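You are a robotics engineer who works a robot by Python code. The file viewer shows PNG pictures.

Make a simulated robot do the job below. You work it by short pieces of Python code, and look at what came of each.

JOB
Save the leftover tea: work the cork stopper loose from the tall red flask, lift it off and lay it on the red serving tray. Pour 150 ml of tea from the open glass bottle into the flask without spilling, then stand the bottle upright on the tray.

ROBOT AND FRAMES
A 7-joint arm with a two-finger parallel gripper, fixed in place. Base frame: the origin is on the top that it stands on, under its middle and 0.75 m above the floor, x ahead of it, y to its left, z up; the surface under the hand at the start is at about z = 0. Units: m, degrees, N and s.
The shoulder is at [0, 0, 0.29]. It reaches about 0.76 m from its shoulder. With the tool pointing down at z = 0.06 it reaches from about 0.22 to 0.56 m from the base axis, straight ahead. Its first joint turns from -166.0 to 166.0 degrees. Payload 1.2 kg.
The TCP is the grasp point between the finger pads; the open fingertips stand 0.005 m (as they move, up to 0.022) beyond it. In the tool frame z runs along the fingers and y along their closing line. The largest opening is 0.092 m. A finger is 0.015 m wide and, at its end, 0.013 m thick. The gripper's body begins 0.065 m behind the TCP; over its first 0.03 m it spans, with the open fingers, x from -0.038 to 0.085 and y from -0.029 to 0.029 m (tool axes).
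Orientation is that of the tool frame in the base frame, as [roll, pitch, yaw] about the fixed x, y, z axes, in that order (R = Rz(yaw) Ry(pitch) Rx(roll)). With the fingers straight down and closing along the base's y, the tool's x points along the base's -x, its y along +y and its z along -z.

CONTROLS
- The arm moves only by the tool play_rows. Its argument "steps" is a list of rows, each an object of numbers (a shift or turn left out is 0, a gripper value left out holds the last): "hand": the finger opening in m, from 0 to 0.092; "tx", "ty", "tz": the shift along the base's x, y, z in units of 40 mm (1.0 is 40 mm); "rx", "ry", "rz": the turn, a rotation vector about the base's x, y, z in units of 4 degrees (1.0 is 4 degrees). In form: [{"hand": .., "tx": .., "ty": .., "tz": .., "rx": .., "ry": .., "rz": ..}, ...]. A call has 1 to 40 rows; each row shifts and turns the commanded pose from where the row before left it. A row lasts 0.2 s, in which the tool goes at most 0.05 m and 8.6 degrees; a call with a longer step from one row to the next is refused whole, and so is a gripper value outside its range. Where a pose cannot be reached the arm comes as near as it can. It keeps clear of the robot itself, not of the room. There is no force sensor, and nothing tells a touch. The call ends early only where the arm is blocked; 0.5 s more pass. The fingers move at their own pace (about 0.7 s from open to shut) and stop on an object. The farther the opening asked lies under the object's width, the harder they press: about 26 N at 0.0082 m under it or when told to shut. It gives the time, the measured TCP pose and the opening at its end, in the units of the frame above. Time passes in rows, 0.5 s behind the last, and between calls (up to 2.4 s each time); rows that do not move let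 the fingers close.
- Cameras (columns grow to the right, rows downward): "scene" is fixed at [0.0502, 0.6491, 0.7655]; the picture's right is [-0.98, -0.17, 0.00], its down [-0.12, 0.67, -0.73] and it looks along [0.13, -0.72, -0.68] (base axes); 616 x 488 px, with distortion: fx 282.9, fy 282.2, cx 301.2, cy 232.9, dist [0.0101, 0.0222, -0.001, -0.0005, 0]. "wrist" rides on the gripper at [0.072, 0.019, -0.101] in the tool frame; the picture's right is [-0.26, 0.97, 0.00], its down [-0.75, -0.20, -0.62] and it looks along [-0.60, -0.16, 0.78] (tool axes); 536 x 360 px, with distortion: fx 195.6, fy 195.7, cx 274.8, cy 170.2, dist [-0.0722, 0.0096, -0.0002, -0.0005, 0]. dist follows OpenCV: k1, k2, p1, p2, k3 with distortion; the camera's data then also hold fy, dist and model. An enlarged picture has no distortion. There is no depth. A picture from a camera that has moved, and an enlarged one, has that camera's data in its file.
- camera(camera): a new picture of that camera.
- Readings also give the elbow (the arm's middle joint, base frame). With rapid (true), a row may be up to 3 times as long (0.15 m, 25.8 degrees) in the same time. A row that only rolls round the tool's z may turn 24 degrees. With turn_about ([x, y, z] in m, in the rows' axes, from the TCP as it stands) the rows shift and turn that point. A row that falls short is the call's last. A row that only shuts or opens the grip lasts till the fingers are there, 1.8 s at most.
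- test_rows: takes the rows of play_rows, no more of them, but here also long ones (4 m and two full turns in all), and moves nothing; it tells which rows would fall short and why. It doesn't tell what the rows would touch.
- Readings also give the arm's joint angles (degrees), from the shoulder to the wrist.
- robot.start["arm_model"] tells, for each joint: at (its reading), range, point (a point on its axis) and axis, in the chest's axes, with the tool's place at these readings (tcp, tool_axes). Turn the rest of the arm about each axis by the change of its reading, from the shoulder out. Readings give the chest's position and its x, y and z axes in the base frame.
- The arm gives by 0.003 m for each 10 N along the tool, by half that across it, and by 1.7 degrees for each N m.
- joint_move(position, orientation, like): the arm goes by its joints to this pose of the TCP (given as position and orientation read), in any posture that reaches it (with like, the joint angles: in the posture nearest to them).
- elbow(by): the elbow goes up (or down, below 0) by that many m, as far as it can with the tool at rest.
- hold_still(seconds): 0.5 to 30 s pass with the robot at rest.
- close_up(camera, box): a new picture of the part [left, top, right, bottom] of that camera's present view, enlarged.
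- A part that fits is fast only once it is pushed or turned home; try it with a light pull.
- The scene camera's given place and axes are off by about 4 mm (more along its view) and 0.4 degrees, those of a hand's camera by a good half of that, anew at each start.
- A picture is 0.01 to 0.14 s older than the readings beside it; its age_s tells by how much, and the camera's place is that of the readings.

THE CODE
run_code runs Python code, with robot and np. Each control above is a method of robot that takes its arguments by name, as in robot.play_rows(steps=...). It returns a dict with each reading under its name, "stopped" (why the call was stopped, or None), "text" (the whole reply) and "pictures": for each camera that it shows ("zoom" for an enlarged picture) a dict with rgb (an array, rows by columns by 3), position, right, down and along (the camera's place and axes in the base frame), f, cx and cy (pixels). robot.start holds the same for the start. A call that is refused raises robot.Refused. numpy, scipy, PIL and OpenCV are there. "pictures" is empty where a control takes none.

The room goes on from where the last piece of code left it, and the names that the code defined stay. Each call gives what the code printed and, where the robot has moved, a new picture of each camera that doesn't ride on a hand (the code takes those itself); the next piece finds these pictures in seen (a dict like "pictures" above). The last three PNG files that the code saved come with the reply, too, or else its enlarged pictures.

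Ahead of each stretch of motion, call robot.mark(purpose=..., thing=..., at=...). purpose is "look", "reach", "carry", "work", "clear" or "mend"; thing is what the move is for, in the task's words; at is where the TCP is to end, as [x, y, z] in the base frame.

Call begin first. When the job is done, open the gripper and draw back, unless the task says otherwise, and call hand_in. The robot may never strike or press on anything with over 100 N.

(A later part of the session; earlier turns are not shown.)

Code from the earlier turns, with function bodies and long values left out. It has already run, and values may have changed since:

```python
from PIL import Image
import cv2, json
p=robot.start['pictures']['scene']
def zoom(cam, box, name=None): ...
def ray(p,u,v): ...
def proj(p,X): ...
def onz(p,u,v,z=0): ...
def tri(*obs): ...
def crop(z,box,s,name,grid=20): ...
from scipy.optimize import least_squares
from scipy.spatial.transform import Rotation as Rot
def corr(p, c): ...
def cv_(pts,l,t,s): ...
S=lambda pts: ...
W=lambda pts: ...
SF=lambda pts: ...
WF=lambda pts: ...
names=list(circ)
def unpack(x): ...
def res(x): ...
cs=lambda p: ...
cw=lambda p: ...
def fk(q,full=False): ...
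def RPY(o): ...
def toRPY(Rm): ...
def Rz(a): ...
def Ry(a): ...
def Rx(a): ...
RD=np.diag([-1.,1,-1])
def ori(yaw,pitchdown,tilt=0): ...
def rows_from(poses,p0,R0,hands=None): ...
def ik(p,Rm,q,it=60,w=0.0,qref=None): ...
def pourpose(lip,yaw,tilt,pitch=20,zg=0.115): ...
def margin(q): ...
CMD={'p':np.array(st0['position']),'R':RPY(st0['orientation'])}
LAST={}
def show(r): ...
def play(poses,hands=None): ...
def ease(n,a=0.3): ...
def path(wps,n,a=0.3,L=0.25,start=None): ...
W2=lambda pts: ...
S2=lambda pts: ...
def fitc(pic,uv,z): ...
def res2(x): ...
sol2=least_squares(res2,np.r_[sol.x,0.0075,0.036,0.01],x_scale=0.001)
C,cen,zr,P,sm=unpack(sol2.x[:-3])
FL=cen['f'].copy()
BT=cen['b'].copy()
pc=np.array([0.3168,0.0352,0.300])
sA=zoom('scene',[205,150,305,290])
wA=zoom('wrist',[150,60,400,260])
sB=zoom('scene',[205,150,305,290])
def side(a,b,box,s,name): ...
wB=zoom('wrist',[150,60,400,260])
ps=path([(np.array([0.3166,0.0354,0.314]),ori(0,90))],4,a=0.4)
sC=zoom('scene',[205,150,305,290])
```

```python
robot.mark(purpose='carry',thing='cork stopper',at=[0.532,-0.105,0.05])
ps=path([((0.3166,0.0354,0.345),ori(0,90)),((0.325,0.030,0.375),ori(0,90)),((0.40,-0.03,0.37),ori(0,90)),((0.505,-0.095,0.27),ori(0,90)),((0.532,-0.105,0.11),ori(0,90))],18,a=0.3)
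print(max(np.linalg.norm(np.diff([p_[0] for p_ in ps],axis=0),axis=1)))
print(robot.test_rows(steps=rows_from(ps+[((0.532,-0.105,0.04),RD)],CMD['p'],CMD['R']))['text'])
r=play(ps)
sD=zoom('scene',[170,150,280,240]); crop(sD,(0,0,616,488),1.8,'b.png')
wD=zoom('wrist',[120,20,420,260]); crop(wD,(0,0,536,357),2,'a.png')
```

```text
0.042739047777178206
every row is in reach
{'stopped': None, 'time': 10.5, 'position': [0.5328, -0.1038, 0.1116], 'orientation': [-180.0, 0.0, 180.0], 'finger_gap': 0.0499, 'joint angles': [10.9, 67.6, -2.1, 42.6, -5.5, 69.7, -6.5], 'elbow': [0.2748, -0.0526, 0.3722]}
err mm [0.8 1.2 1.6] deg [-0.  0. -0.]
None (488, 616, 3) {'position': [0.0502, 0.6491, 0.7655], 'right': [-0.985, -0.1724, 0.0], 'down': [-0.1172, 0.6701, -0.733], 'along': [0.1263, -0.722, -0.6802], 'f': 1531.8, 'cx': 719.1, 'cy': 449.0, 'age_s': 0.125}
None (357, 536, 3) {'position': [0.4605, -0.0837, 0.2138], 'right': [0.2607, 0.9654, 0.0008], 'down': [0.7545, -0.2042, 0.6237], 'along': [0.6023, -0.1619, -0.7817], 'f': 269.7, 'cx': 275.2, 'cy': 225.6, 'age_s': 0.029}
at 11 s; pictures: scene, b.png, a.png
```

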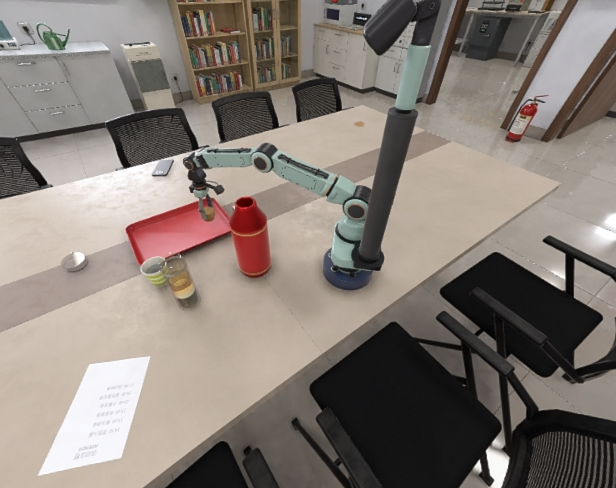

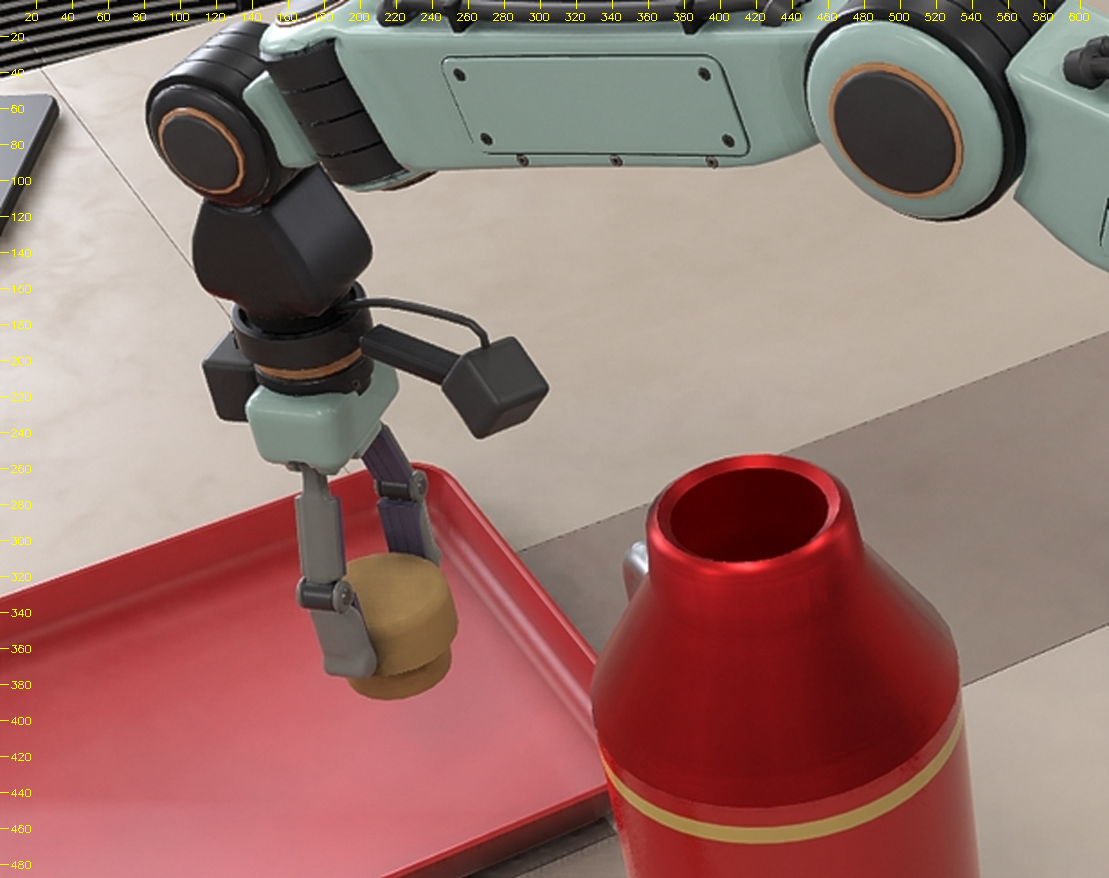

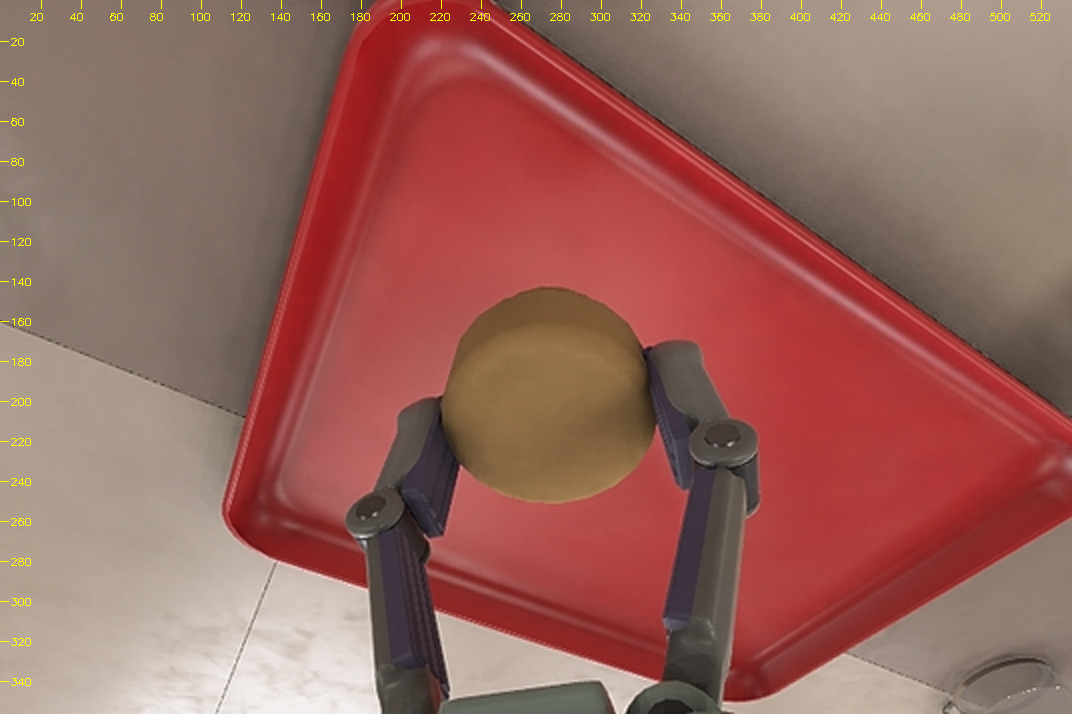

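```python
S3=lambda pts:cv_(pts,0,0,1.8)
q_=cs(sD); tcp=np.array(r['position'])
def fit3(pic,uv,x0,free):
    x0=np.array(x0,float)
    def f(y):
        x=x0.copy(); x[free]=y
        return [np.linalg.norm(onz(pic,u,v,x[2])[:2]-x[:2])-x[3] for u,v in uv]
    s=least_squares(f,x0[free]); x=x0.copy(); x[free]=s.x; return np.round(x,4),round(float(np.abs(s.fun).max()),4)
topc=fit3(q_,S3([(350,561),(385,553),(420,558),(447,578)]),[tcp[0],tcp[1],0.107,0.0256],[0,1]); print('top',topc)
c=topc[0]
print('head bottom',fit3(q_,S3([(380,674),(420,664),(450,640)]),[c[0],c[1],0.09,0.026],[2]))
print('plug bottom',fit3(q_,S3([(352,687),(385,699),(425,692),(448,672)]),[c[0],c[1],0.07,0.02],[2,3]))
print('mouth inner',fit3(q_,S3([(670,525),(700,555),(790,552),(826,510),(800,475),(760,467),(700,482)]),[*FL,0.276,0.02],[2,3]))
print('mouth inner',fit3(q_,S3([(670,525),(826,510),(800,475),(760,467),(700,482)]),[*FL,0.276,0.02],[0,1,3]))
print('crest',fit3(q_,S3([(658,520),(690,556),(735,563),(800,548),(838,505),(815,467),(765,455),(695,473)]),[*FL,0.279,0.026],[0,1,3]))
for uv in [(462,85),(300,490),(1000,480),(730,630)]: print(onz(cw(wD),*W2([uv])[0],0.004))
```

```text
top (array([ 0.5339, -0.1056,  0.107 ,  0.0256]), 0.0007)
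head bottom (array([ 0.5339, -0.1056,  0.0889,  0.026 ]), 0.0004)
plug bottom (array([ 0.5339, -0.1056,  0.0704,  0.0196]), 0.0006)
mouth inner (array([0.317 , 0.0345, 0.2765, 0.023 ]), 0.0009)
mouth inner (array([0.3179, 0.0337, 0.276 , 0.0228]), 0.0002)
crest (array([0.3169, 0.0353, 0.279 , 0.0262]), 0.0008)
[ 0.46699672 -0.11759273  0.004     ]
[ 0.6111373  -0.26395448  0.004     ]
[0.69941724 0.09111531 0.004     ]
[ 0.80089175 -0.05255329  0.004     ]
at 11 s; pictures: none, as the robot has not moved
```

```python
FL=np.array([0.3172,0.0345])
robot.mark(purpose='carry',thing='cork stopper',at=[0.532,-0.105,0.043])
ps=path([((0.532,-0.105,0.043),RD)],6,a=0.45)
r=play(ps)
sE=zoom('scene',[170,170,260,245]); crop(sE,(0,0,616,488),1.8,'b.png')
```

```text
{'stopped': None, 'time': 12.1, 'position': [0.5334, -0.1062, 0.0462], 'orientation': [-180.0, 0.0, 180.0], 'finger_gap': 0.0499, 'joint angles': [10.9, 75.6, -2.4, 40.4, -5.2, 63.9, -6.8], 'elbow': [0.2839, -0.0558, 0.3345]}
err mm [ 1.4 -1.2  3.2] deg [-0.  0. -0.]
None (488, 616, 3) {'position': [0.0502, 0.6491, 0.7655], 'right': [-0.985, -0.1724, 0.0], 'down': [-0.1172, 0.6701, -0.733], 'along': [0.1263, -0.722, -0.6802], 'f': 1835.5, 'cx': 865.3, 'cy': 408.6, 'age_s': 0.083}
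at 12 s; pictures: scene, b.png
```

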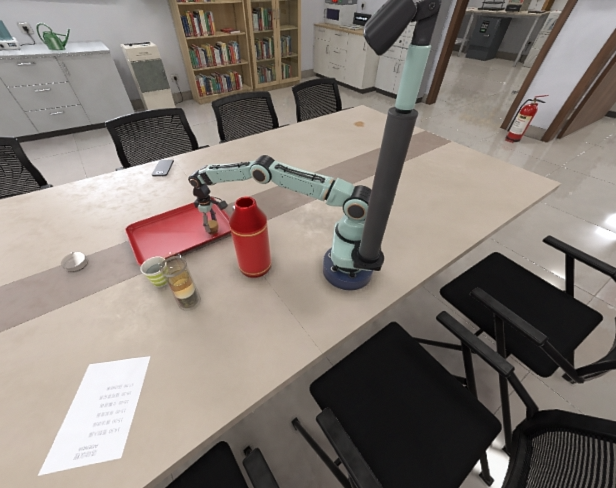

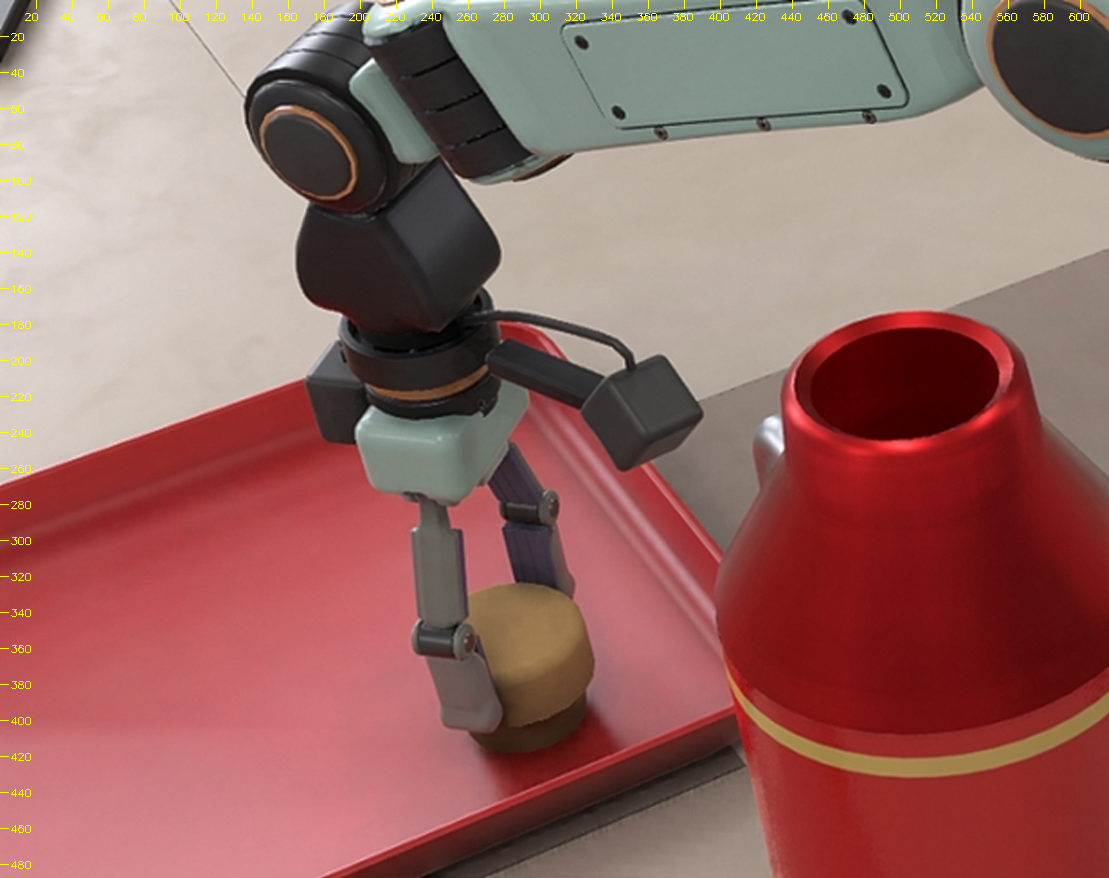

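```python
CORK=np.array([0.534,-0.107])
def d_rev(X,c,prof):
    rr=np.linalg.norm(X[:,:2]-c,axis=1); P2=np.c_[rr,X[:,2]]; best=np.full(len(X),9.)
    prof=np.array(prof)
    for a,b in zip(prof[:-1],prof[1:]):
        t=np.clip((P2-a)@(b-a)/((b-a)@(b-a)),0,1); best=np.minimum(best,np.linalg.norm(P2-a-t[:,None]*(b-a),axis=1))
    ins=(X[:,2]<prof[-1,1])&(rr<np.interp(X[:,2],prof[:-1,1],prof[:-1,0]))
    return np.where(ins,-best,best)
def d_seg(X,a,b):
    a=np.array(a);b=np.array(b); t=np.clip((X-a)@(b-a)/((b-a)@(b-a)),0,1); return np.linalg.norm(X-a-t[:,None]*(b-a),axis=1)
FPROF=[(0.057,0),(0.057,0.212),(0.055,0.222),(0.033,0.260),(0.031,0.280),(0,0.280)]
OBS={'flask':lambda X:d_rev(X,FL,FPROF),
 'handle':lambda X:np.minimum(d_seg(X,(0.389,-0.032,0.2),(0.389,-0.032,0.06)),d_seg(X,(0.389,-0.032,0.2),(0.35,0.005,0.2)))-0.009,
 'bottle':lambda X:d_rev(X,BT,[(0.034,0),(0.034,0.199),(0,0.199)]),
 'cup':lambda X:d_rev(X,np.array([0.609,0.153]),[(0.03,0),(0.04,0.078),(0,0.078)]),
 'cork':lambda X:d_rev(X,CORK,[(0.026,0),(0.026,0.045),(0,0.045)]),
 'table':lambda X:X[:,2]}
def spheres(q,gap):
    p_,R_,P_,A_=fk(q,True); S_=[]
    for a,b,rad,nm in [(P_[1],P_[3],0.045,'upper'),(P_[3],P_[5],0.04,'fore'),(P_[5],p_-0.11*R_[:,2],0.04,'wrist')]:
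        S_+=[(a+(b-a)*t,rad,nm) for t in np.linspace(0,1,10)]
    S_.append((P_[3],0.055,'elbow'))
    S_+=[(p_+R_@v,rad,nm) for v,rad,nm in [((0.08,0.02,-0.112),0.028,'cam'),((-0.015,0,-0.09),0.03,'body'),((0,0.012,-0.082),0.025,'body'),((0,-0.012,-0.082),0.025,'body')]]
    for s in(-1,1):
        for z in(0.008,-0.005,-0.02): S_.append((p_+R_@[0,s*(gap/2+0.008),z],0.011,'finger'))
        S_.append((p_+R_@[0,s*(gap/4+0.015),-0.045],0.012,'finger'))
    return S_
def check(ps,gap,obs,q=None,w=0.0,extra=None,verbose=False):
    q=np.array(LAST['joint angles'] if q is None else q,float); best={}
    for i,(p_,R_) in enumerate(ps):
        if w: q,e=ik(np.array(p_),R_,q,it=5,w=w)
        q,e=ik(np.array(p_),R_,q); S_=spheres(q,gap)+(extra(np.array(p_),R_) if extra else [])
        X=np.array([s[0] for s in S_]); rad=np.array([s[1] for s in S_])
        if verbose: print(i,np.round(p_,3),np.round(q).astype(int),round(e,4))
        for o in obs:
            d=OBS[o](X)-rad; k=d.argmin()
            if d[k]<best.get(o,(9,))[0]: best[o]=(round(float(d[k]),3),i,S_[k][2])
    P=np.array([p_[0] for p_ in ps]); Rs=Rot.from_matrix([p_[1] for p_ in ps])
    print(best,'end q',np.round(q),'max step',np.linalg.norm(np.diff(P,axis=0),axis=1).max().round(3),np.degrees((Rs[1:]*Rs[:-1].inv()).magnitude()).max().round(1))
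    return q
ZG=0.105; RG=ori(0,20); PG=np.r_[BT,ZG]; PRE=PG-0.075*RG[:,2]
ps=path([((0.532,-0.105,0.10),RD),((0.525,-0.075,0.23),ori(0,80)),((0.50,0.05,0.32),ori(0,55)),((0.435,0.195,0.26),ori(0,32)),((0.40,0.215,0.17),ori(0,22)),(PRE,RG)],26,a=0.25)
for w in (0,0.1): check(ps,0.092,OBS,w=w)
print(robot.test_rows(steps=rows_from(ps+[(PG,RG)],CMD['p'],CMD['R']))['text'])
```

```text
{'flask': (0.03, 0, 'elbow'), 'handle': (0.045, 0, 'cam'), 'bottle': (0.033, 19, 'finger'), 'cup': (0.153, 25, 'finger'), 'cork': (0.015, 0, 'finger'), 'table': (0.025, 0, 'finger')} end q [-47.  55.   8. 120.  68. -34.  68.] max step 0.038 5.4
{'flask': (0.03, 0, 'elbow'), 'handle': (0.045, 0, 'cam'), 'bottle': (0.033, 19, 'finger'), 'cup': (0.153, 25, 'finger'), 'cork': (0.015, 0, 'finger'), 'table': (0.025, 0, 'finger')} end q [-69.  57. -20. 121.  48. -28.  75.] max step 0.038 5.4
every row is in reach
at 12 s; pictures: scene
```

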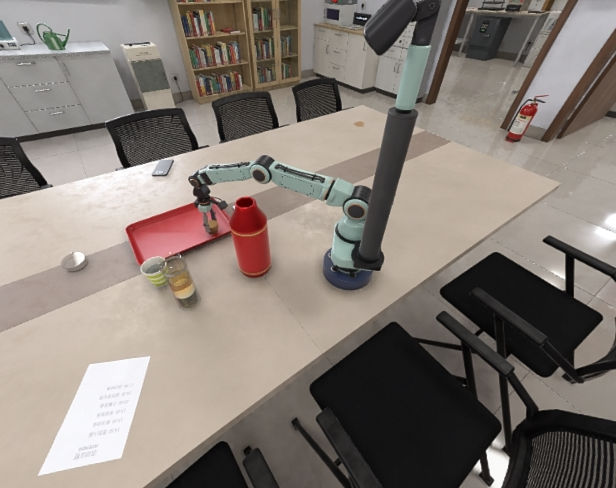

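```python
robot.mark(purpose='clear',thing='cork stopper',at=[0.532,-0.105,0.10])
here=(CMD['p'].copy(),CMD['R'].copy())
ps=path([((0.532,-0.105,0.10),RD)],4,a=0.4)
r=play([here]+ps,[0.07,0.092,None,None,None])
robot.mark(purpose='reach',thing='glass bottle',at=PG.tolist())
ps=path([((0.525,-0.075,0.23),ori(0,80)),((0.50,0.05,0.32),ori(0,55)),((0.435,0.195,0.26),ori(0,32)),((0.40,0.215,0.17),ori(0,22)),(PRE,RG)],23,a=0.25)
check(ps,0.092,OBS)
r=play(ps)
w2=robot.camera(camera='wrist')['pictures']['wrist']
Image.fromarray(w2['rgb']).resize((1072,720),Image.LANCZOS).save('a.png')
sF=zoom('scene',[130,160,330,320]); crop(sF,(0,0,616,488),1.8,'b.png')
```

```text
{'stopped': None, 'time': 14.1, 'position': [0.5325, -0.1043, 0.0981], 'orientation': [-180.0, 0.0, 180.0], 'finger_gap': 0.0921, 'joint angles': [10.9, 68.7, -2.2, 43.0, -5.4, 68.2, -6.6], 'elbow': [0.2771, -0.0539, 0.3687]}
err mm [ 0.5  0.7 -1.9] deg [-0.  0. -0.]
{'flask': (0.056, 0, 'elbow'), 'handle': (0.046, 0, 'cam'), 'bottle': (0.033, 17, 'finger'), 'cup': (0.153, 22, 'finger'), 'cork': (0.044, 0, 'finger'), 'table': (0.066, 22, 'cam')} end q [-47.  55.   8. 120.  68. -34.  68.] max step 0.039 5.7
{'stopped': None, 'time': 19.1, 'position': [0.4056, 0.2152, 0.1309], 'orientation': [-179.7, 69.9, 180.0], 'finger_gap': 0.0921, 'joint angles': [-46.7, 54.2, 8.1, 120.0, 67.5, -33.5, 67.7], 'elbow': [0.1694, 0.185, 0.4354]}
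err mm [0.7 0.4 0.2] deg [-0.1   0.1  -0.28]
None (488, 616, 3) {'position': [0.0502, 0.6491, 0.7655], 'right': [-0.985, -0.1724, 0.0], 'down': [-0.1172, 0.6701, -0.733], 'along': [0.1263, -0.722, -0.6802], 'f': 860.4, 'cx': 522.5, 'cy': 221.9, 'age_s': 0.101}
at 19 s; pictures: scene, a.png, b.png
```

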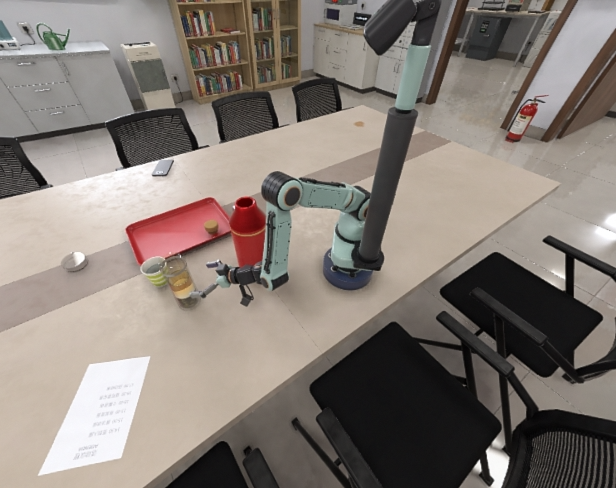

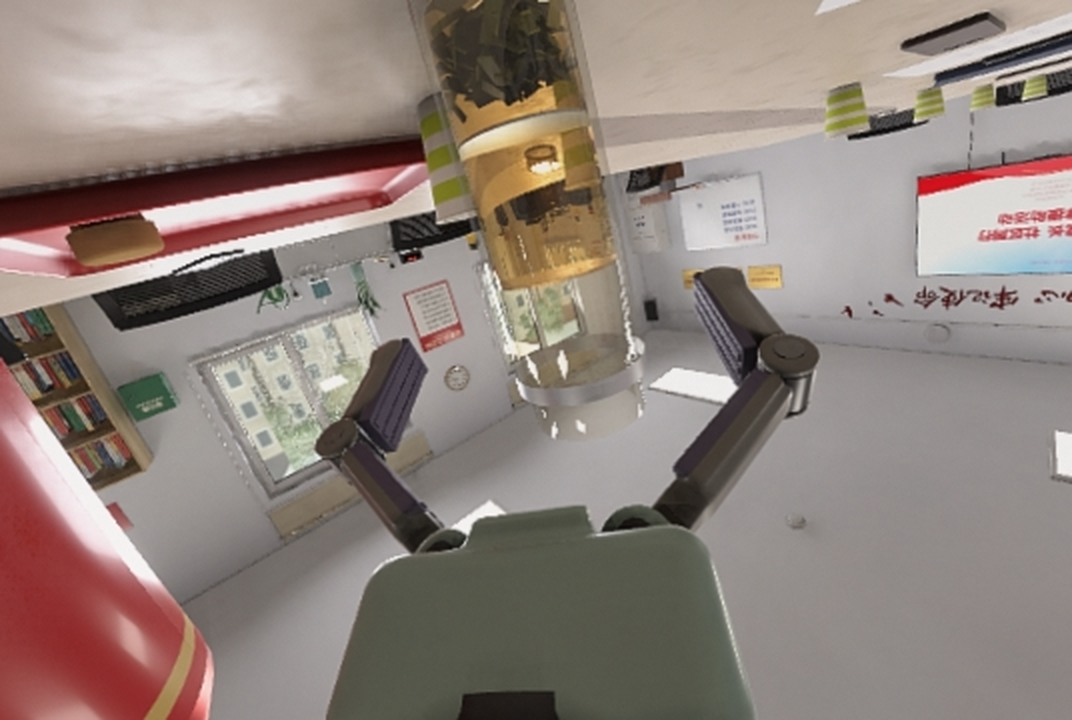

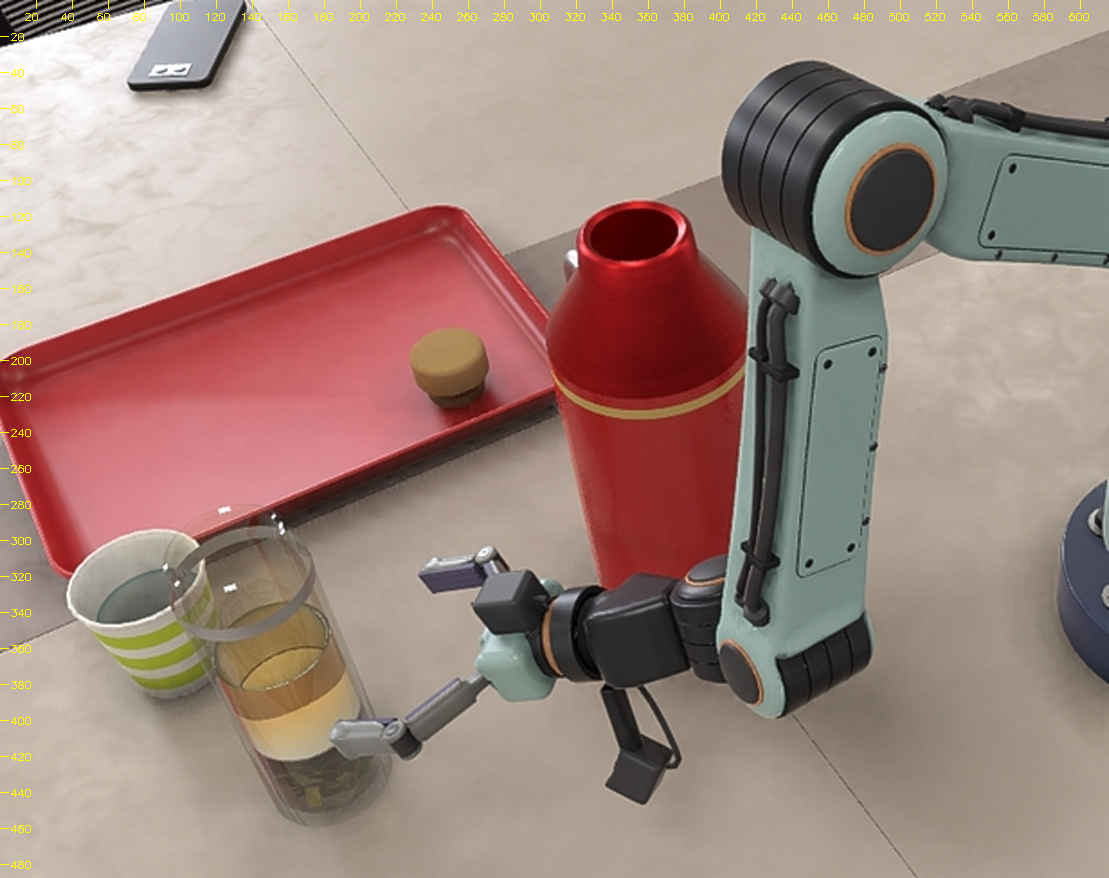

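```python
wS1=zoom('wrist',[195,0,325,115]); wS2=zoom('wrist',[225,115,345,230])
def rect(pics,O,ex,ez,xr,zr_,s,name=None,ticks=True):
    # picture of the plane through O spanned by ex (to the right) and ez (up); s px per m
    xs=np.arange(xr[0],xr[1],1/s); zs=np.arange(zr_[1],zr_[0],-1/s)
    XX,ZZ=np.meshgrid(xs,zs); P3=O+XX[...,None]*ex+ZZ[...,None]*ez
    out=np.zeros(XX.shape+(3,),np.uint8)
    for pic in pics:
        uv=proj(pic,P3.reshape(-1,3)).reshape(XX.shape+(2,)).astype(np.float32)
        h,w=pic['rgb'].shape[:2]; ok=(uv[...,0]>=0)&(uv[...,0]<=w-1)&(uv[...,1]>=0)&(uv[...,1]<=h-1)&((P3-pic['position'])@pic['along']>0)
        im=cv2.remap(pic['rgb'],uv[...,0],uv[...,1],cv2.INTER_CUBIC); out[ok]=im[ok]
    if ticks:
        for x in np.arange(np.ceil(xr[0]*100),xr[1]*100):
            u=int(round((x/100-xr[0])*s)); cv2.line(out,(u,0),(u,8),(0,255,255),1); cv2.putText(out,str(int(x*10)),(u-10,20),0,0.35,(0,255,255),1)
        for z in np.arange(np.ceil(zr_[0]*100),zr_[1]*100):
            v=int(round((zr_[1]-z/100)*s)); cv2.line(out,(0,v),(8,v),(0,255,255),1); cv2.putText(out,str(int(z*10)),(10,v+4),0,0.35,(0,255,255),1)
    if name: Image.fromarray(out).save(name)
    return out
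pw=cw(wS1); dv=np.r_[BT-pw['position'][:2],0]; D=np.linalg.norm(dv); dv/=D; ex=np.cross(dv,[0,0,1]); print(D,pw['position'])
pics=[cw(w2),cw(wS1),cw(wS2)]
rect(pics,np.r_[BT,0],ex,np.array([0,0,1.]),(-0.055,0.055),(0.0,0.115),9000,'a.png')
rect(pics,np.r_[BT,0],ex,np.array([0,0,1.]),(-0.055,0.055),(0.11,0.235),9000,'b.png');
```

```text
None (357, 536, 3) {'position': [0.286, 0.2355, 0.1002], 'right': [0.0934, 0.9648, 0.2459], 'down': [-0.3259, -0.2037, 0.9232], 'along': [0.9408, -0.1663, 0.2953], 'f': 553.4, 'cx': 312.9, 'cy': 514.2, 'age_s': 0.038}
None (357, 536, 3) {'position': [0.286, 0.2355, 0.1002], 'right': [0.0934, 0.9648, 0.2459], 'down': [-0.3259, -0.2037, 0.9232], 'along': [0.9408, -0.1663, 0.2953], 'f': 598.6, 'cx': 235.7, 'cy': 171.2, 'age_s': 0.038}
0.19110881532418805 [0.28523256 0.23366799 0.09897495]
at 19 s; pictures: a.png, b.png
```

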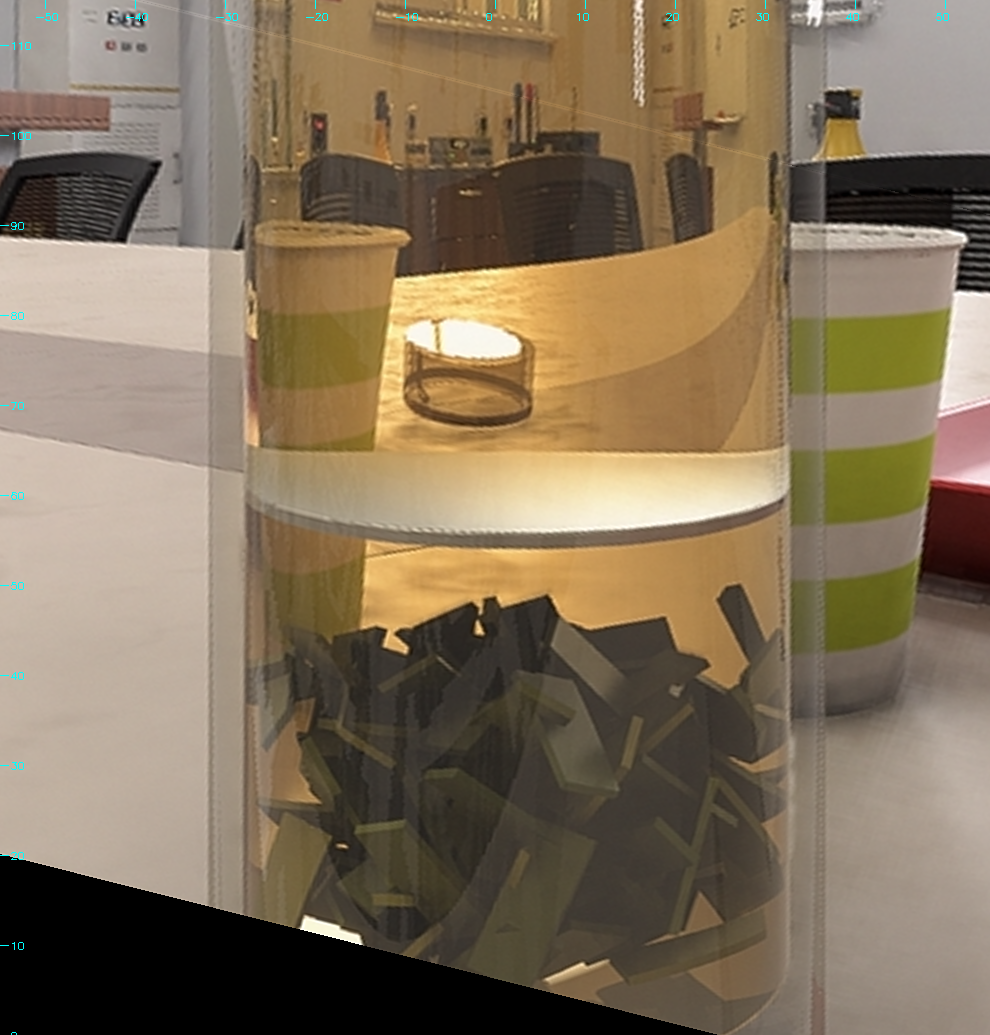

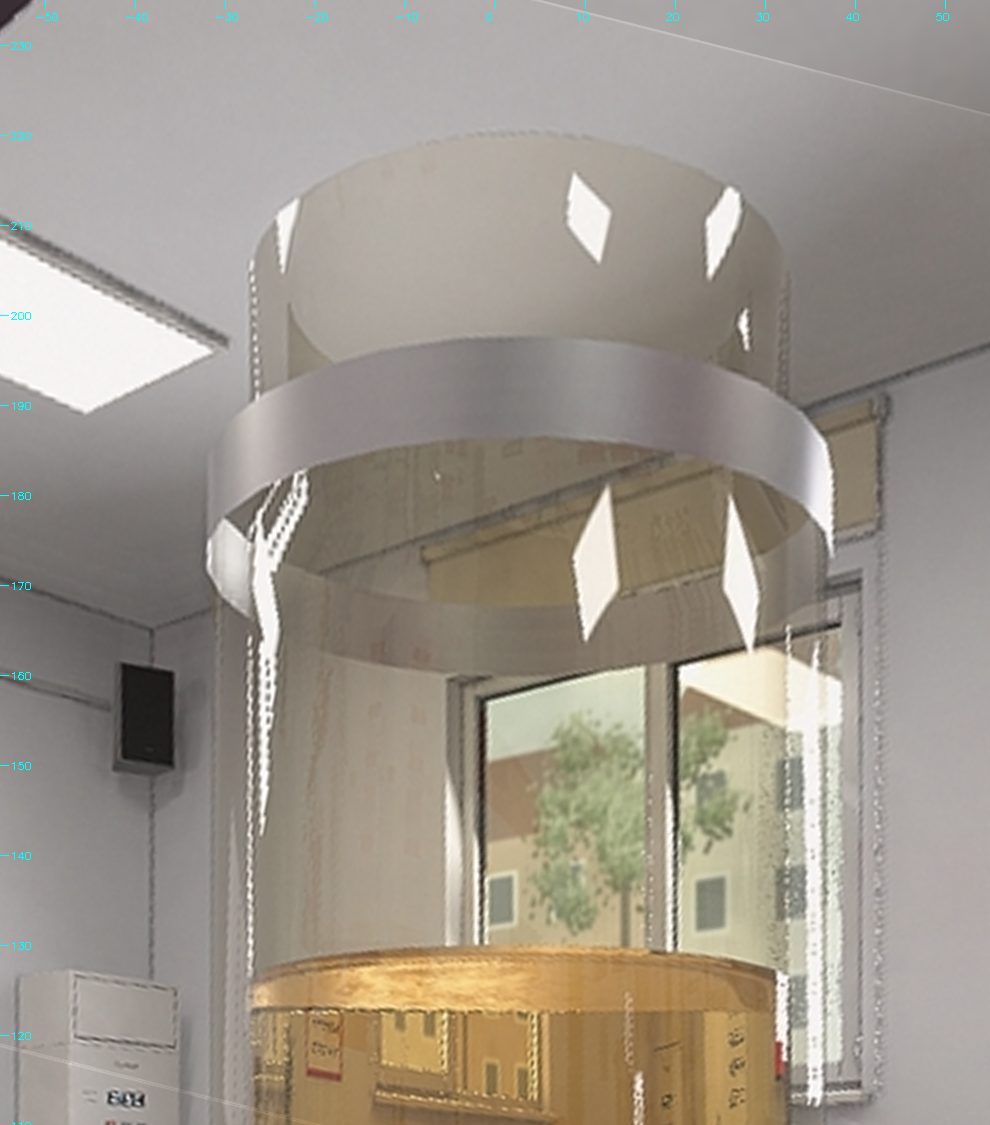

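```python
def unrect(pic,pts,O,ex,ez,xr,zr_,s):
    pts=np.array(pts,float); X=O+(xr[0]+pts[:,0]/s)[:,None]*ex+(zr_[1]-pts[:,1]/s)[:,None]*ez
    return proj(pic,X)
EZ=np.array([0,0,1.]); O_=np.r_[BT,0]
UB=lambda pts:unrect(cw(wS2),pts,O_,ex,EZ,(-0.055,0.055),(0.11,0.235),9000)
UA=lambda pts:unrect(cw(wS1),pts,O_,ex,EZ,(-0.055,0.055),(0.0,0.115),9000)
new={'ringt':UB([(260,397),(340,360),(430,342),(530,337),(630,343),(720,368),(800,410),(400,597),(520,606)]),
'ringb':UB([(225,516),(300,470),(400,445),(530,437),(650,447),(750,475),(815,515),(440,675),(530,678)]),
'lipo':UB([(262,240),(300,198),(400,147),(520,130),(630,145),(730,187),(780,250)]),
'tea':UB([(330,960),(420,950),(520,946),(630,950),(720,960)])}
sil={'out':[(wS1,UA([(208,200),(208,800),(825,200),(825,800)])),(wS2,UB([(213,700),(213,1000),(825,800),(825,1000)]))],
     'in':[(wS1,UA([(246,200),(246,800),(790,200),(790,800)])),(wS2,UB([(249,1050),(788,1050)]))]}
th=np.linspace(0,2*np.pi,720)
def res3(x):
    r_=list(res2(x[:-8])); C,cen,zr,_,_=unpack(x[:-11]); rin,rout=x[-8:-6]; dpose=x[-6:]
    r_+=list(dpose[:3]/0.0007)+list(dpose[3:]/np.radians(0.15))
    for n,uv in new.items():
        z,rad=zr[names.index(n)]; q=corr(wS2,C['w']+dpose)
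        cc=proj(q,np.c_[cen['b'][0]+rad*np.cos(th),cen['b'][1]+rad*np.sin(th),np.full(len(th),z)])
        for p_ in uv:
            k=np.linalg.norm(cc-p_,axis=1).argmin(); t=cc[(k+1)%719]-cc[k-1]; t/=np.linalg.norm(t)
            r_.append(((p_-cc[k])@[-t[1],t[0]])/1.0)
    for n,rad in (('in',rin),('out',rout)):
        for pic,uv in sil[n]:
            q=corr(pic,C['w']+dpose)
            for u,v in uv:
                o,d=ray(q,u,v); d2=d[:2]/np.linalg.norm(d[:2]); e=cen['b']-o[:2]
                r_.append((abs(e[0]*d2[1]-e[1]*d2[0])-rad)/0.0003)
    return np.array(r_)
sol3=least_squares(res3,np.r_[sol2.x,0.0295,0.0335,np.zeros(6)],x_scale=0.001)
C,cen,zr,P,sm=unpack(sol3.x[:-11])
print('cost',sol3.cost,len(sol3.fun)); print({k:(np.round(v[:3]*1000,1),np.round(np.degrees(v[3:]),2)) for k,v in C.items()}); print(cen, np.round(sol3.x[-11:],4))
for n,v in zip(names,zr): print(n,np.round(v,4))
print(np.round(sol3.fun[-50:],1))
```

```text
cost 95.8648559777244 307
{'s': (array([1. , 3. , 2.6]), array([ 0.06,  0.17, -0.17])), 'w': (array([-2.1, -1.6,  0.5]), array([ 0.02, -0.01, -0.14]))}
{'b': array([0.47394645, 0.21419191]), 'f': array([0.31653227, 0.03454429])} [ 0.0075  0.0367  0.011   0.0292  0.0329  0.0009 -0.001   0.0006 -0.0007
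  0.0028  0.001 ]
tea [0.1234 0.0289]
bot [0.0025 0.0325]
ringb [0.1687 0.0334]
ringt [0.1774 0.0333]
lipo [0.1988 0.0286]
lipi [0.1976 0.0253]
corkt [0.2962 0.0255]
corkb [0.2778 0.026 ]
sh [0.2109 0.0566]
fbot [0.0007 0.0531]
[ 1.2 -1.4  0.8 -0.3  1.1  0.4 -0.5 -0.8 -0.5 -0.2 -0.8 -0.2 -0.7 -0.3
 -0.1  0.3  0.2  0.4  0.9  0.7  0.7 -0.  -1.5 -1.4 -0.3  0.3 -0.4 -0.7
 -0.  -0.3  0.1  0.4 -0.2 -0.7 -0.5 -0.2  0.2 -0.1  0.4  0.6 -0.7 -0.4
  0.9  0.6 -0.1  0.2 -0.6 -0.7 -0.2 -0.2]
at 19 s; pictures: none, as the robot has not moved
```

```python
CS=C['s'].copy(); CW=C['w'].copy(); BT=cen['b'].copy(); FL=np.array([0.3168,0.0345])
PG=np.array([0.4755,0.2132,ZG])
robot.mark(purpose='reach',thing='glass bottle',at=PG.tolist())
ps=path([(PG,RG)],6,a=0.45)
r=play(ps+[ps[-1]],[None]*6+[0.05])
w3=robot.camera(camera='wrist')['pictures']['wrist']
Image.fromarray(w3['rgb']).resize((1072,720),Image.LANCZOS).save('a.png')
sG=zoom('scene',[135,235,245,320]); crop(sG,(0,0,616,488),1.8,'b.png')
```

```text
{'stopped': None, 'time': 21.6, 'position': [0.4756, 0.2142, 0.1069], 'orientation': [179.8, 69.9, 179.6], 'finger_gap': 0.0658, 'joint angles': [-39.7, 60.4, 4.5, 104.6, 54.2, -36.6, 52.1], 'elbow': [0.2052, 0.1741, 0.4064]}
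err mm [0.1 1.  1.9] deg [ 0.07  0.1  -0.21]
None (488, 616, 3) {'position': [0.0502, 0.6491, 0.7655], 'right': [-0.985, -0.1724, 0.0], 'down': [-0.1172, 0.6701, -0.733], 'along': [0.1263, -0.722, -0.6802], 'f': 1599.8, 'cx': 933.3, 'cy': -9.0, 'age_s': 0.081}
at 22 s; pictures: scene, a.png, b.png
```

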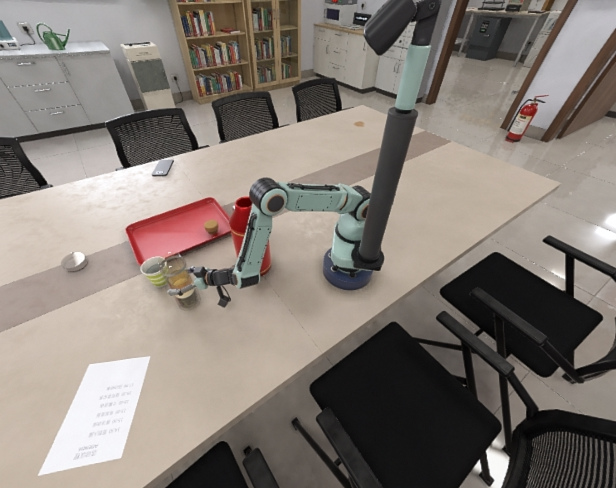

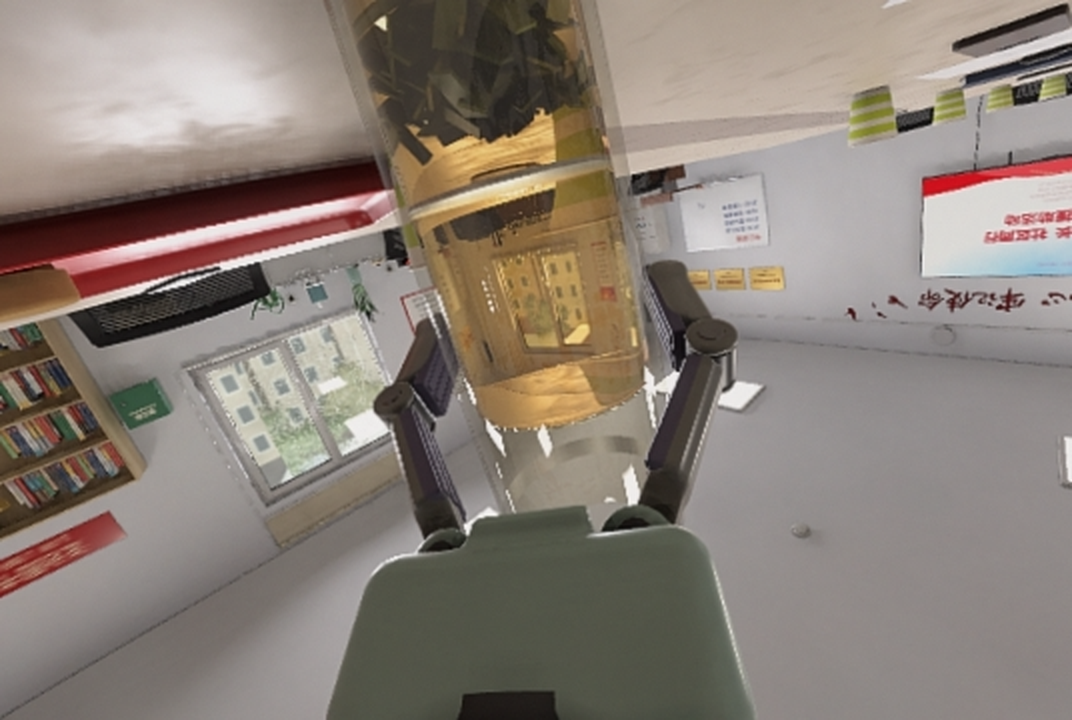

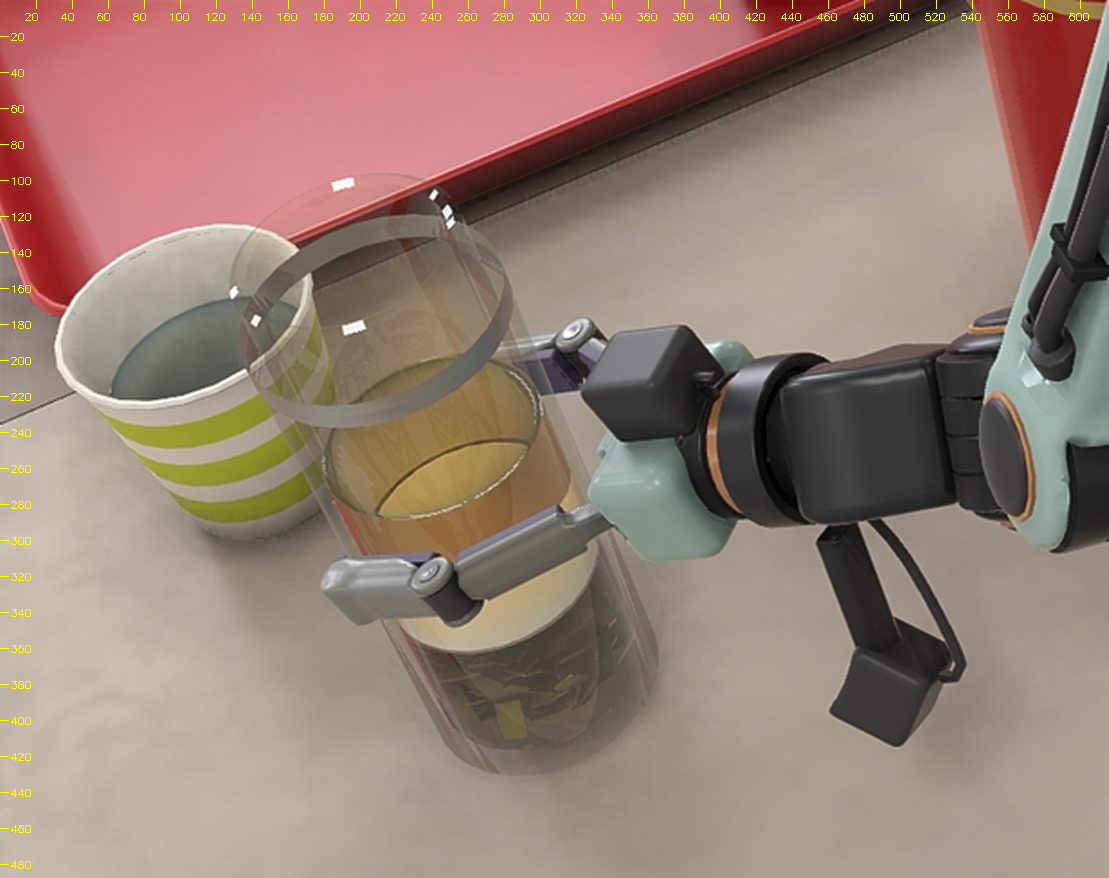

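```python
Pg=np.array(r['position']); Rg=RPY(r['orientation'])
wR1=zoom('wrist',[160,0,330,130]); wR2=zoom('wrist',[190,100,350,260])
pw=cw(wR1); dv=np.r_[BT-pw['position'][:2],0]; D=np.linalg.norm(dv); dv/=D; ex=np.cross(dv,[0,0,1]); print(D,pw['position'])
O_=np.r_[0.474,0.2142,0]
rect([cw(w3),cw(wR1),cw(wR2)],O_,ex,EZ,(-0.05,0.05),(0.01,0.17),7000,'a.png')
RIN=0.0294; LIPR=0.0256; LIPZ=0.198; Z0=0.008; LEV0=0.1237
def rprof(z,rin=None): 
    rin=rin or RIN
    return np.interp(z,[Z0,Z0+0.004,0.168,0.180,LIPZ],[rin-0.004,rin,rin,LIPR,LIPR])
zz=np.linspace(Z0,LIPZ,1901)
def vol(tilt,h,rin=None):
    # h: height of the surface over the bottle's base point; liquid where z cos - s sin < h
    t=np.radians(tilt); rr=rprof(zz,rin); s0=np.clip((zz*np.cos(t)-h)/max(np.sin(t),1e-6)/rr,-1,1)
    return np.trapezoid(rr**2*(np.arccos(s0)-s0*np.sqrt(1-s0**2)),zz)*1e6
def hlip(tilt): t=np.radians(tilt); return LIPZ*np.cos(t)-LIPR*np.sin(t)
V0=vol(0,LEV0); print('V0',V0)
for tl in np.arange(69,84,1.): print(tl,[round(V0-vol(tl,hlip(tl)+d),1) for d in (0,0.001,0.002)])
```

```text
None (357, 536, 3) {'position': [0.3543, 0.2348, 0.0751], 'right': [0.0913, 0.9648, 0.2466], 'down': [-0.3294, -0.2045, 0.9218], 'along': [0.9398, -0.1654, 0.2992], 'f': 486.4, 'cx': 349.1, 'cy': 457.7, 'age_s': 0.051}
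None (357, 536, 3) {'position': [0.3543, 0.2348, 0.0751], 'right': [0.0913, 0.9648, 0.2466], 'down': [-0.3294, -0.2045, 0.9218], 'along': [0.9398, -0.1654, 0.2992], 'f': 425.7, 'cx': 278.7, 'cy': 156.2, 'age_s': 0.051}
0.12036650537288257 [0.35505547 0.232981   0.07328131]
V0 312.7687713177593
69.0 [np.float64(-16.9), np.float64(-23.9), np.float64(-30.8)]
70.0 [np.float64(-7.0), np.float64(-14.4), np.float64(-21.7)]
71.0 [np.float64(3.8), np.float64(-3.9), np.float64(-11.6)]
72.0 [np.float64(15.8), np.float64(7.7), np.float64(-0.4)]
73.0 [np.float64(29.2), np.float64(20.6), np.float64(12.0)]
74.0 [np.float64(44.2), np.float64(35.0), np.float64(25.9)]
75.0 [np.float64(60.5), np.float64(51.0), np.float64(41.5)]
76.0 [np.float64(77.7), np.float64(68.0), np.float64(58.2)]
77.0 [np.float64(95.4), np.float64(85.6), np.float64(75.7)]
78.0 [np.float64(113.4), np.float64(103.6), np.float64(93.6)]
79.0 [np.float64(131.6), np.float64(121.8), np.float64(111.8)]
80.0 [np.float64(149.7), np.float64(140.0), np.float64(130.1)]
81.0 [np.float64(167.7), np.float64(158.1), np.float64(148.3)]
82.0 [np.float64(185.4), np.float64(176.0), np.float64(166.4)]
83.0 [np.float64(202.8), np.float64(193.6), np.float64(184.2)]
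at 22 s; pictures: a.png
```

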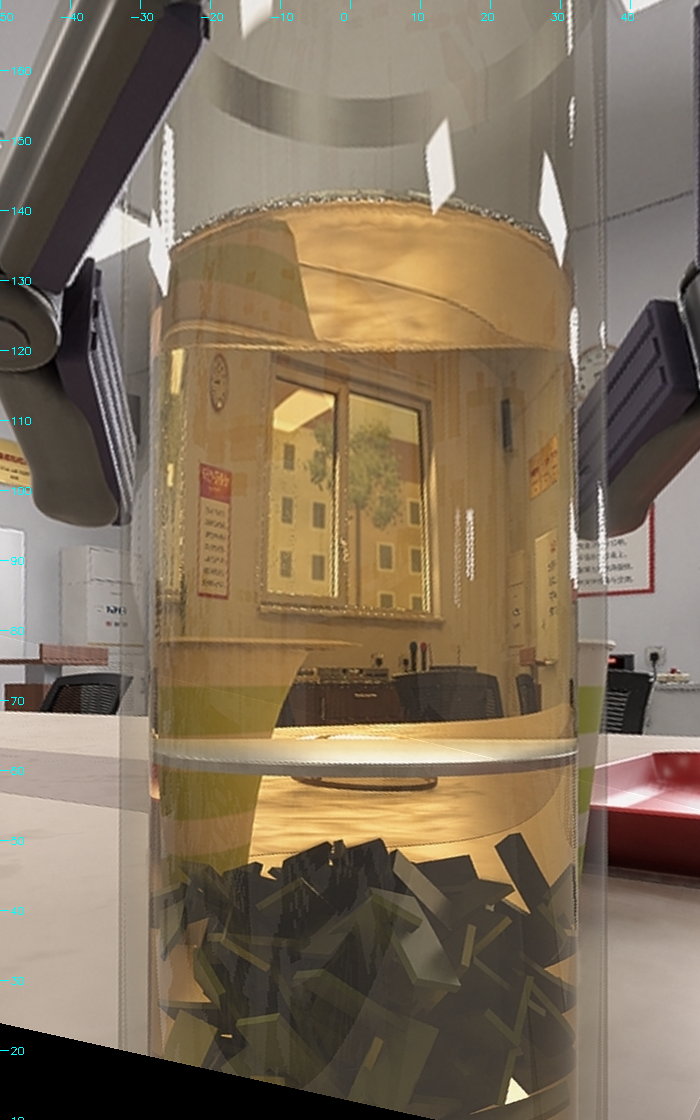

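```python
RIN=0.0295; LEV0=0.1242; V0=vol(0,LEV0)
# bottle frame in the hand (from the grasp readings)
B0=np.array([0.4745,0.2142,0.0])
HB_R=Rg.T; HB_p=Rg.T@(B0-Pg)
def bottle_of(p_,R_): return p_+R_@HB_p, R_@HB_R
def hand_of(pb,Rb): R_=Rb@HB_R.T; return pb-R_@HB_p,R_
LIPB=np.array([0,-0.0288,0.1985])
def pour(yaw,tilt,s,h,lat=0):
    Rb=Rz(yaw)@Rx(tilt); lip=np.r_[FL,0.279]+Rz(yaw)@np.array([lat,-s,h])
    return hand_of(lip-Rb@LIPB,Rb)
def bsph(p_,R_):
    pb,Rb=bottle_of(p_,R_); S_=[]
    for z,rad in [(0,.0335),(.04,.0335),(.08,.0335),(.1,.0335),(.12,.0335),(.14,.0335),(.155,.0335),(.168,.034),(.178,.034),(.188,.029),(.1985,.029)]:
        for a in np.linspace(0,2*np.pi,24,endpoint=False): S_.append((pb+Rb@[rad*np.cos(a),rad*np.sin(a),z],0,'bottle'))
    return S_
O2={k:OBS[k] for k in('flask','handle','cup')}
def pourpath(yaw):
    a=hand_of(np.r_[B0[:2],0.04],np.eye(3))
    b=hand_of(np.array([0.468,0.205,0.13]),Rz(yaw*0.45)@Rx(10))
    return [a,b,pour(yaw,38,-0.045,0.04),pour(yaw,60,-0.010,0.028)]
cam=cs(p)['position']
for yaw in(-30,-40,-50,-60,-70,-80):
    ps=path(pourpath(yaw),28,a=0.3)+[pour(yaw,t,-0.006,h) for t,h in((65,.024),(70,.021),(75,.019),(81,.017))]
    print(yaw); q=check(ps,0.066,O2,extra=bsph)
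    S_=spheres(q,0.066); print('   view margin',min((round(float(d_seg(s[0][None],cam,np.r_[FL,0.285])[0]-s[1]),3),s[2]) for s in S_), robot.test_rows(steps=rows_from(ps,CMD['p'],CMD['R']))['text'])
```

```text
-30
{'flask': (0.005, 28, 'bottle'), 'handle': (0.091, 21, 'finger'), 'cup': (0.074, 0, 'bottle')} end q [-50.  27.   5. 142.  84. -24. 158.] max step 0.02 6.0
   view margin (-0.0, 'body') every row is in reach
-40
{'flask': (0.005, 28, 'bottle'), 'handle': (0.084, 21, 'finger'), 'cup': (0.074, 0, 'bottle')} end q [-50.  30.   4. 134.  84. -15. 154.] max step 0.019 6.0
   view margin (0.003, 'body') every row is in reach
-50
{'flask': (0.005, 28, 'bottle'), 'handle': (0.077, 21, 'finger'), 'cup': (0.074, 0, 'bottle')} end q [-51.  34.   0. 125.  84.  -7. 149.] max step 0.018 6.0
   view margin (0.012, 'body') every row is in reach
-60
{'flask': (0.005, 28, 'bottle'), 'handle': (0.071, 22, 'finger'), 'cup': (0.074, 0, 'bottle')} end q [-52.  38.  -4. 116.  84.   1. 145.] max step 0.018 6.3
   view margin (0.005, 'fore') every row is in reach
-70
{'flask': (0.005, 28, 'bottle'), 'handle': (0.065, 22, 'finger'), 'cup': (0.074, 0, 'bottle')} end q [-53.  42. -11. 106.  84.  10. 140.] max step 0.018 7.1
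   view margin (-0.008, 'fore') every row is in reach
-80
{'flask': (0.005, 28, 'bottle'), 'handle': (0.058, 22, 'finger'), 'cup': (0.074, 0, 'bottle')} end q [-54.  48. -18.  97.  84.  19. 135.] max step 0.021 7.9
   view margin (-0.014, 'fore') every row is in reach
at 22 s; pictures: scene
```

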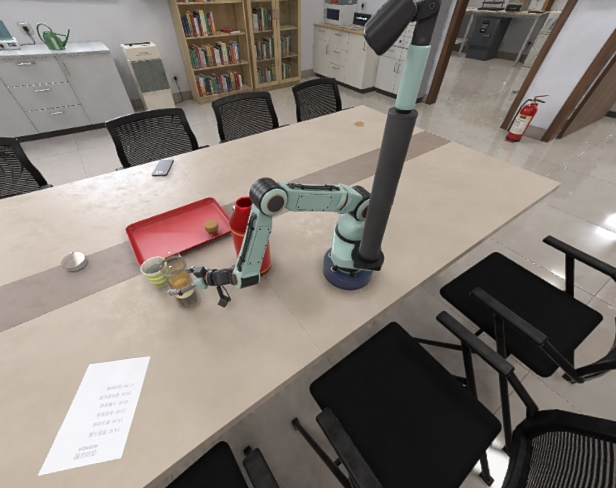

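```python
YAW=-50
wp_=pourpath(YAW)[:3]+[pour(YAW,60,-0.012,0.031)]
ps=path(wp_,25,a=0.3)
check(ps,0.066,O2,extra=bsph)
robot.mark(purpose='carry',thing='glass bottle',at=np.round(ps[-1][0],4).tolist())
r=play(ps)
def snap():
    w_=robot.camera(camera='wrist')['pictures']['wrist']
    a=robot.close_up(camera='wrist',box=[160,0,330,130])['pictures']['zoom']; b=robot.close_up(camera='wrist',box=[190,100,350,260])['pictures']['zoom']
    s=robot.close_up(camera='scene',box=[180,155,280,235])['pictures']['zoom']
    return dict(w=w_,a=a,b=b,s=s,r=dict(LAST))
def inhand(pic,sn):
    # the wrist picture with its camera given in the bottle frame of the grasp
    q=dict(pic); ref=cw(wR1)
    for k in('right','down','along'): q[k]=ref[k]
    q['position']=ref['position']-B0; return q
def rectB(sn,name,zr_=(0.0,0.17),s=6500):
    return rect([inhand(sn[k],sn) for k in 'wab'],np.zeros(3),ex,EZ,(-0.05,0.05),zr_,s,name)
sn0=dict(w=w3,a=wR1,b=wR2)
sn1=snap()
Image.fromarray(np.hstack([rectB(sn0,None),rectB(sn1,None)])).save('a.png')
crop(sn1['s'],(0,0,616,488),1.8,'b.png');
```

```text
{'flask': (0.011, 23, 'bottle'), 'handle': (0.079, 19, 'finger'), 'cup': (0.074, 0, 'bottle')} end q [-43.  34.  11. 121.  84.  -4. 125.] max step 0.02 6.2
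{'stopped': None, 'time': 27.0, 'position': [0.4, 0.1019, 0.289], 'orientation': [101.6, 28.1, 62.6], 'finger_gap': 0.0658, 'joint angles': [-60.8, 34.1, -13.5, 121.5, 70.7, 0.6, 126.2], 'elbow': [0.097, 0.1576, 0.5126]}
err mm [ 1.5  0.3 -0.1] deg [-0.12  0.28 -0.38]
at 27 s; pictures: scene, a.png, b.png
```

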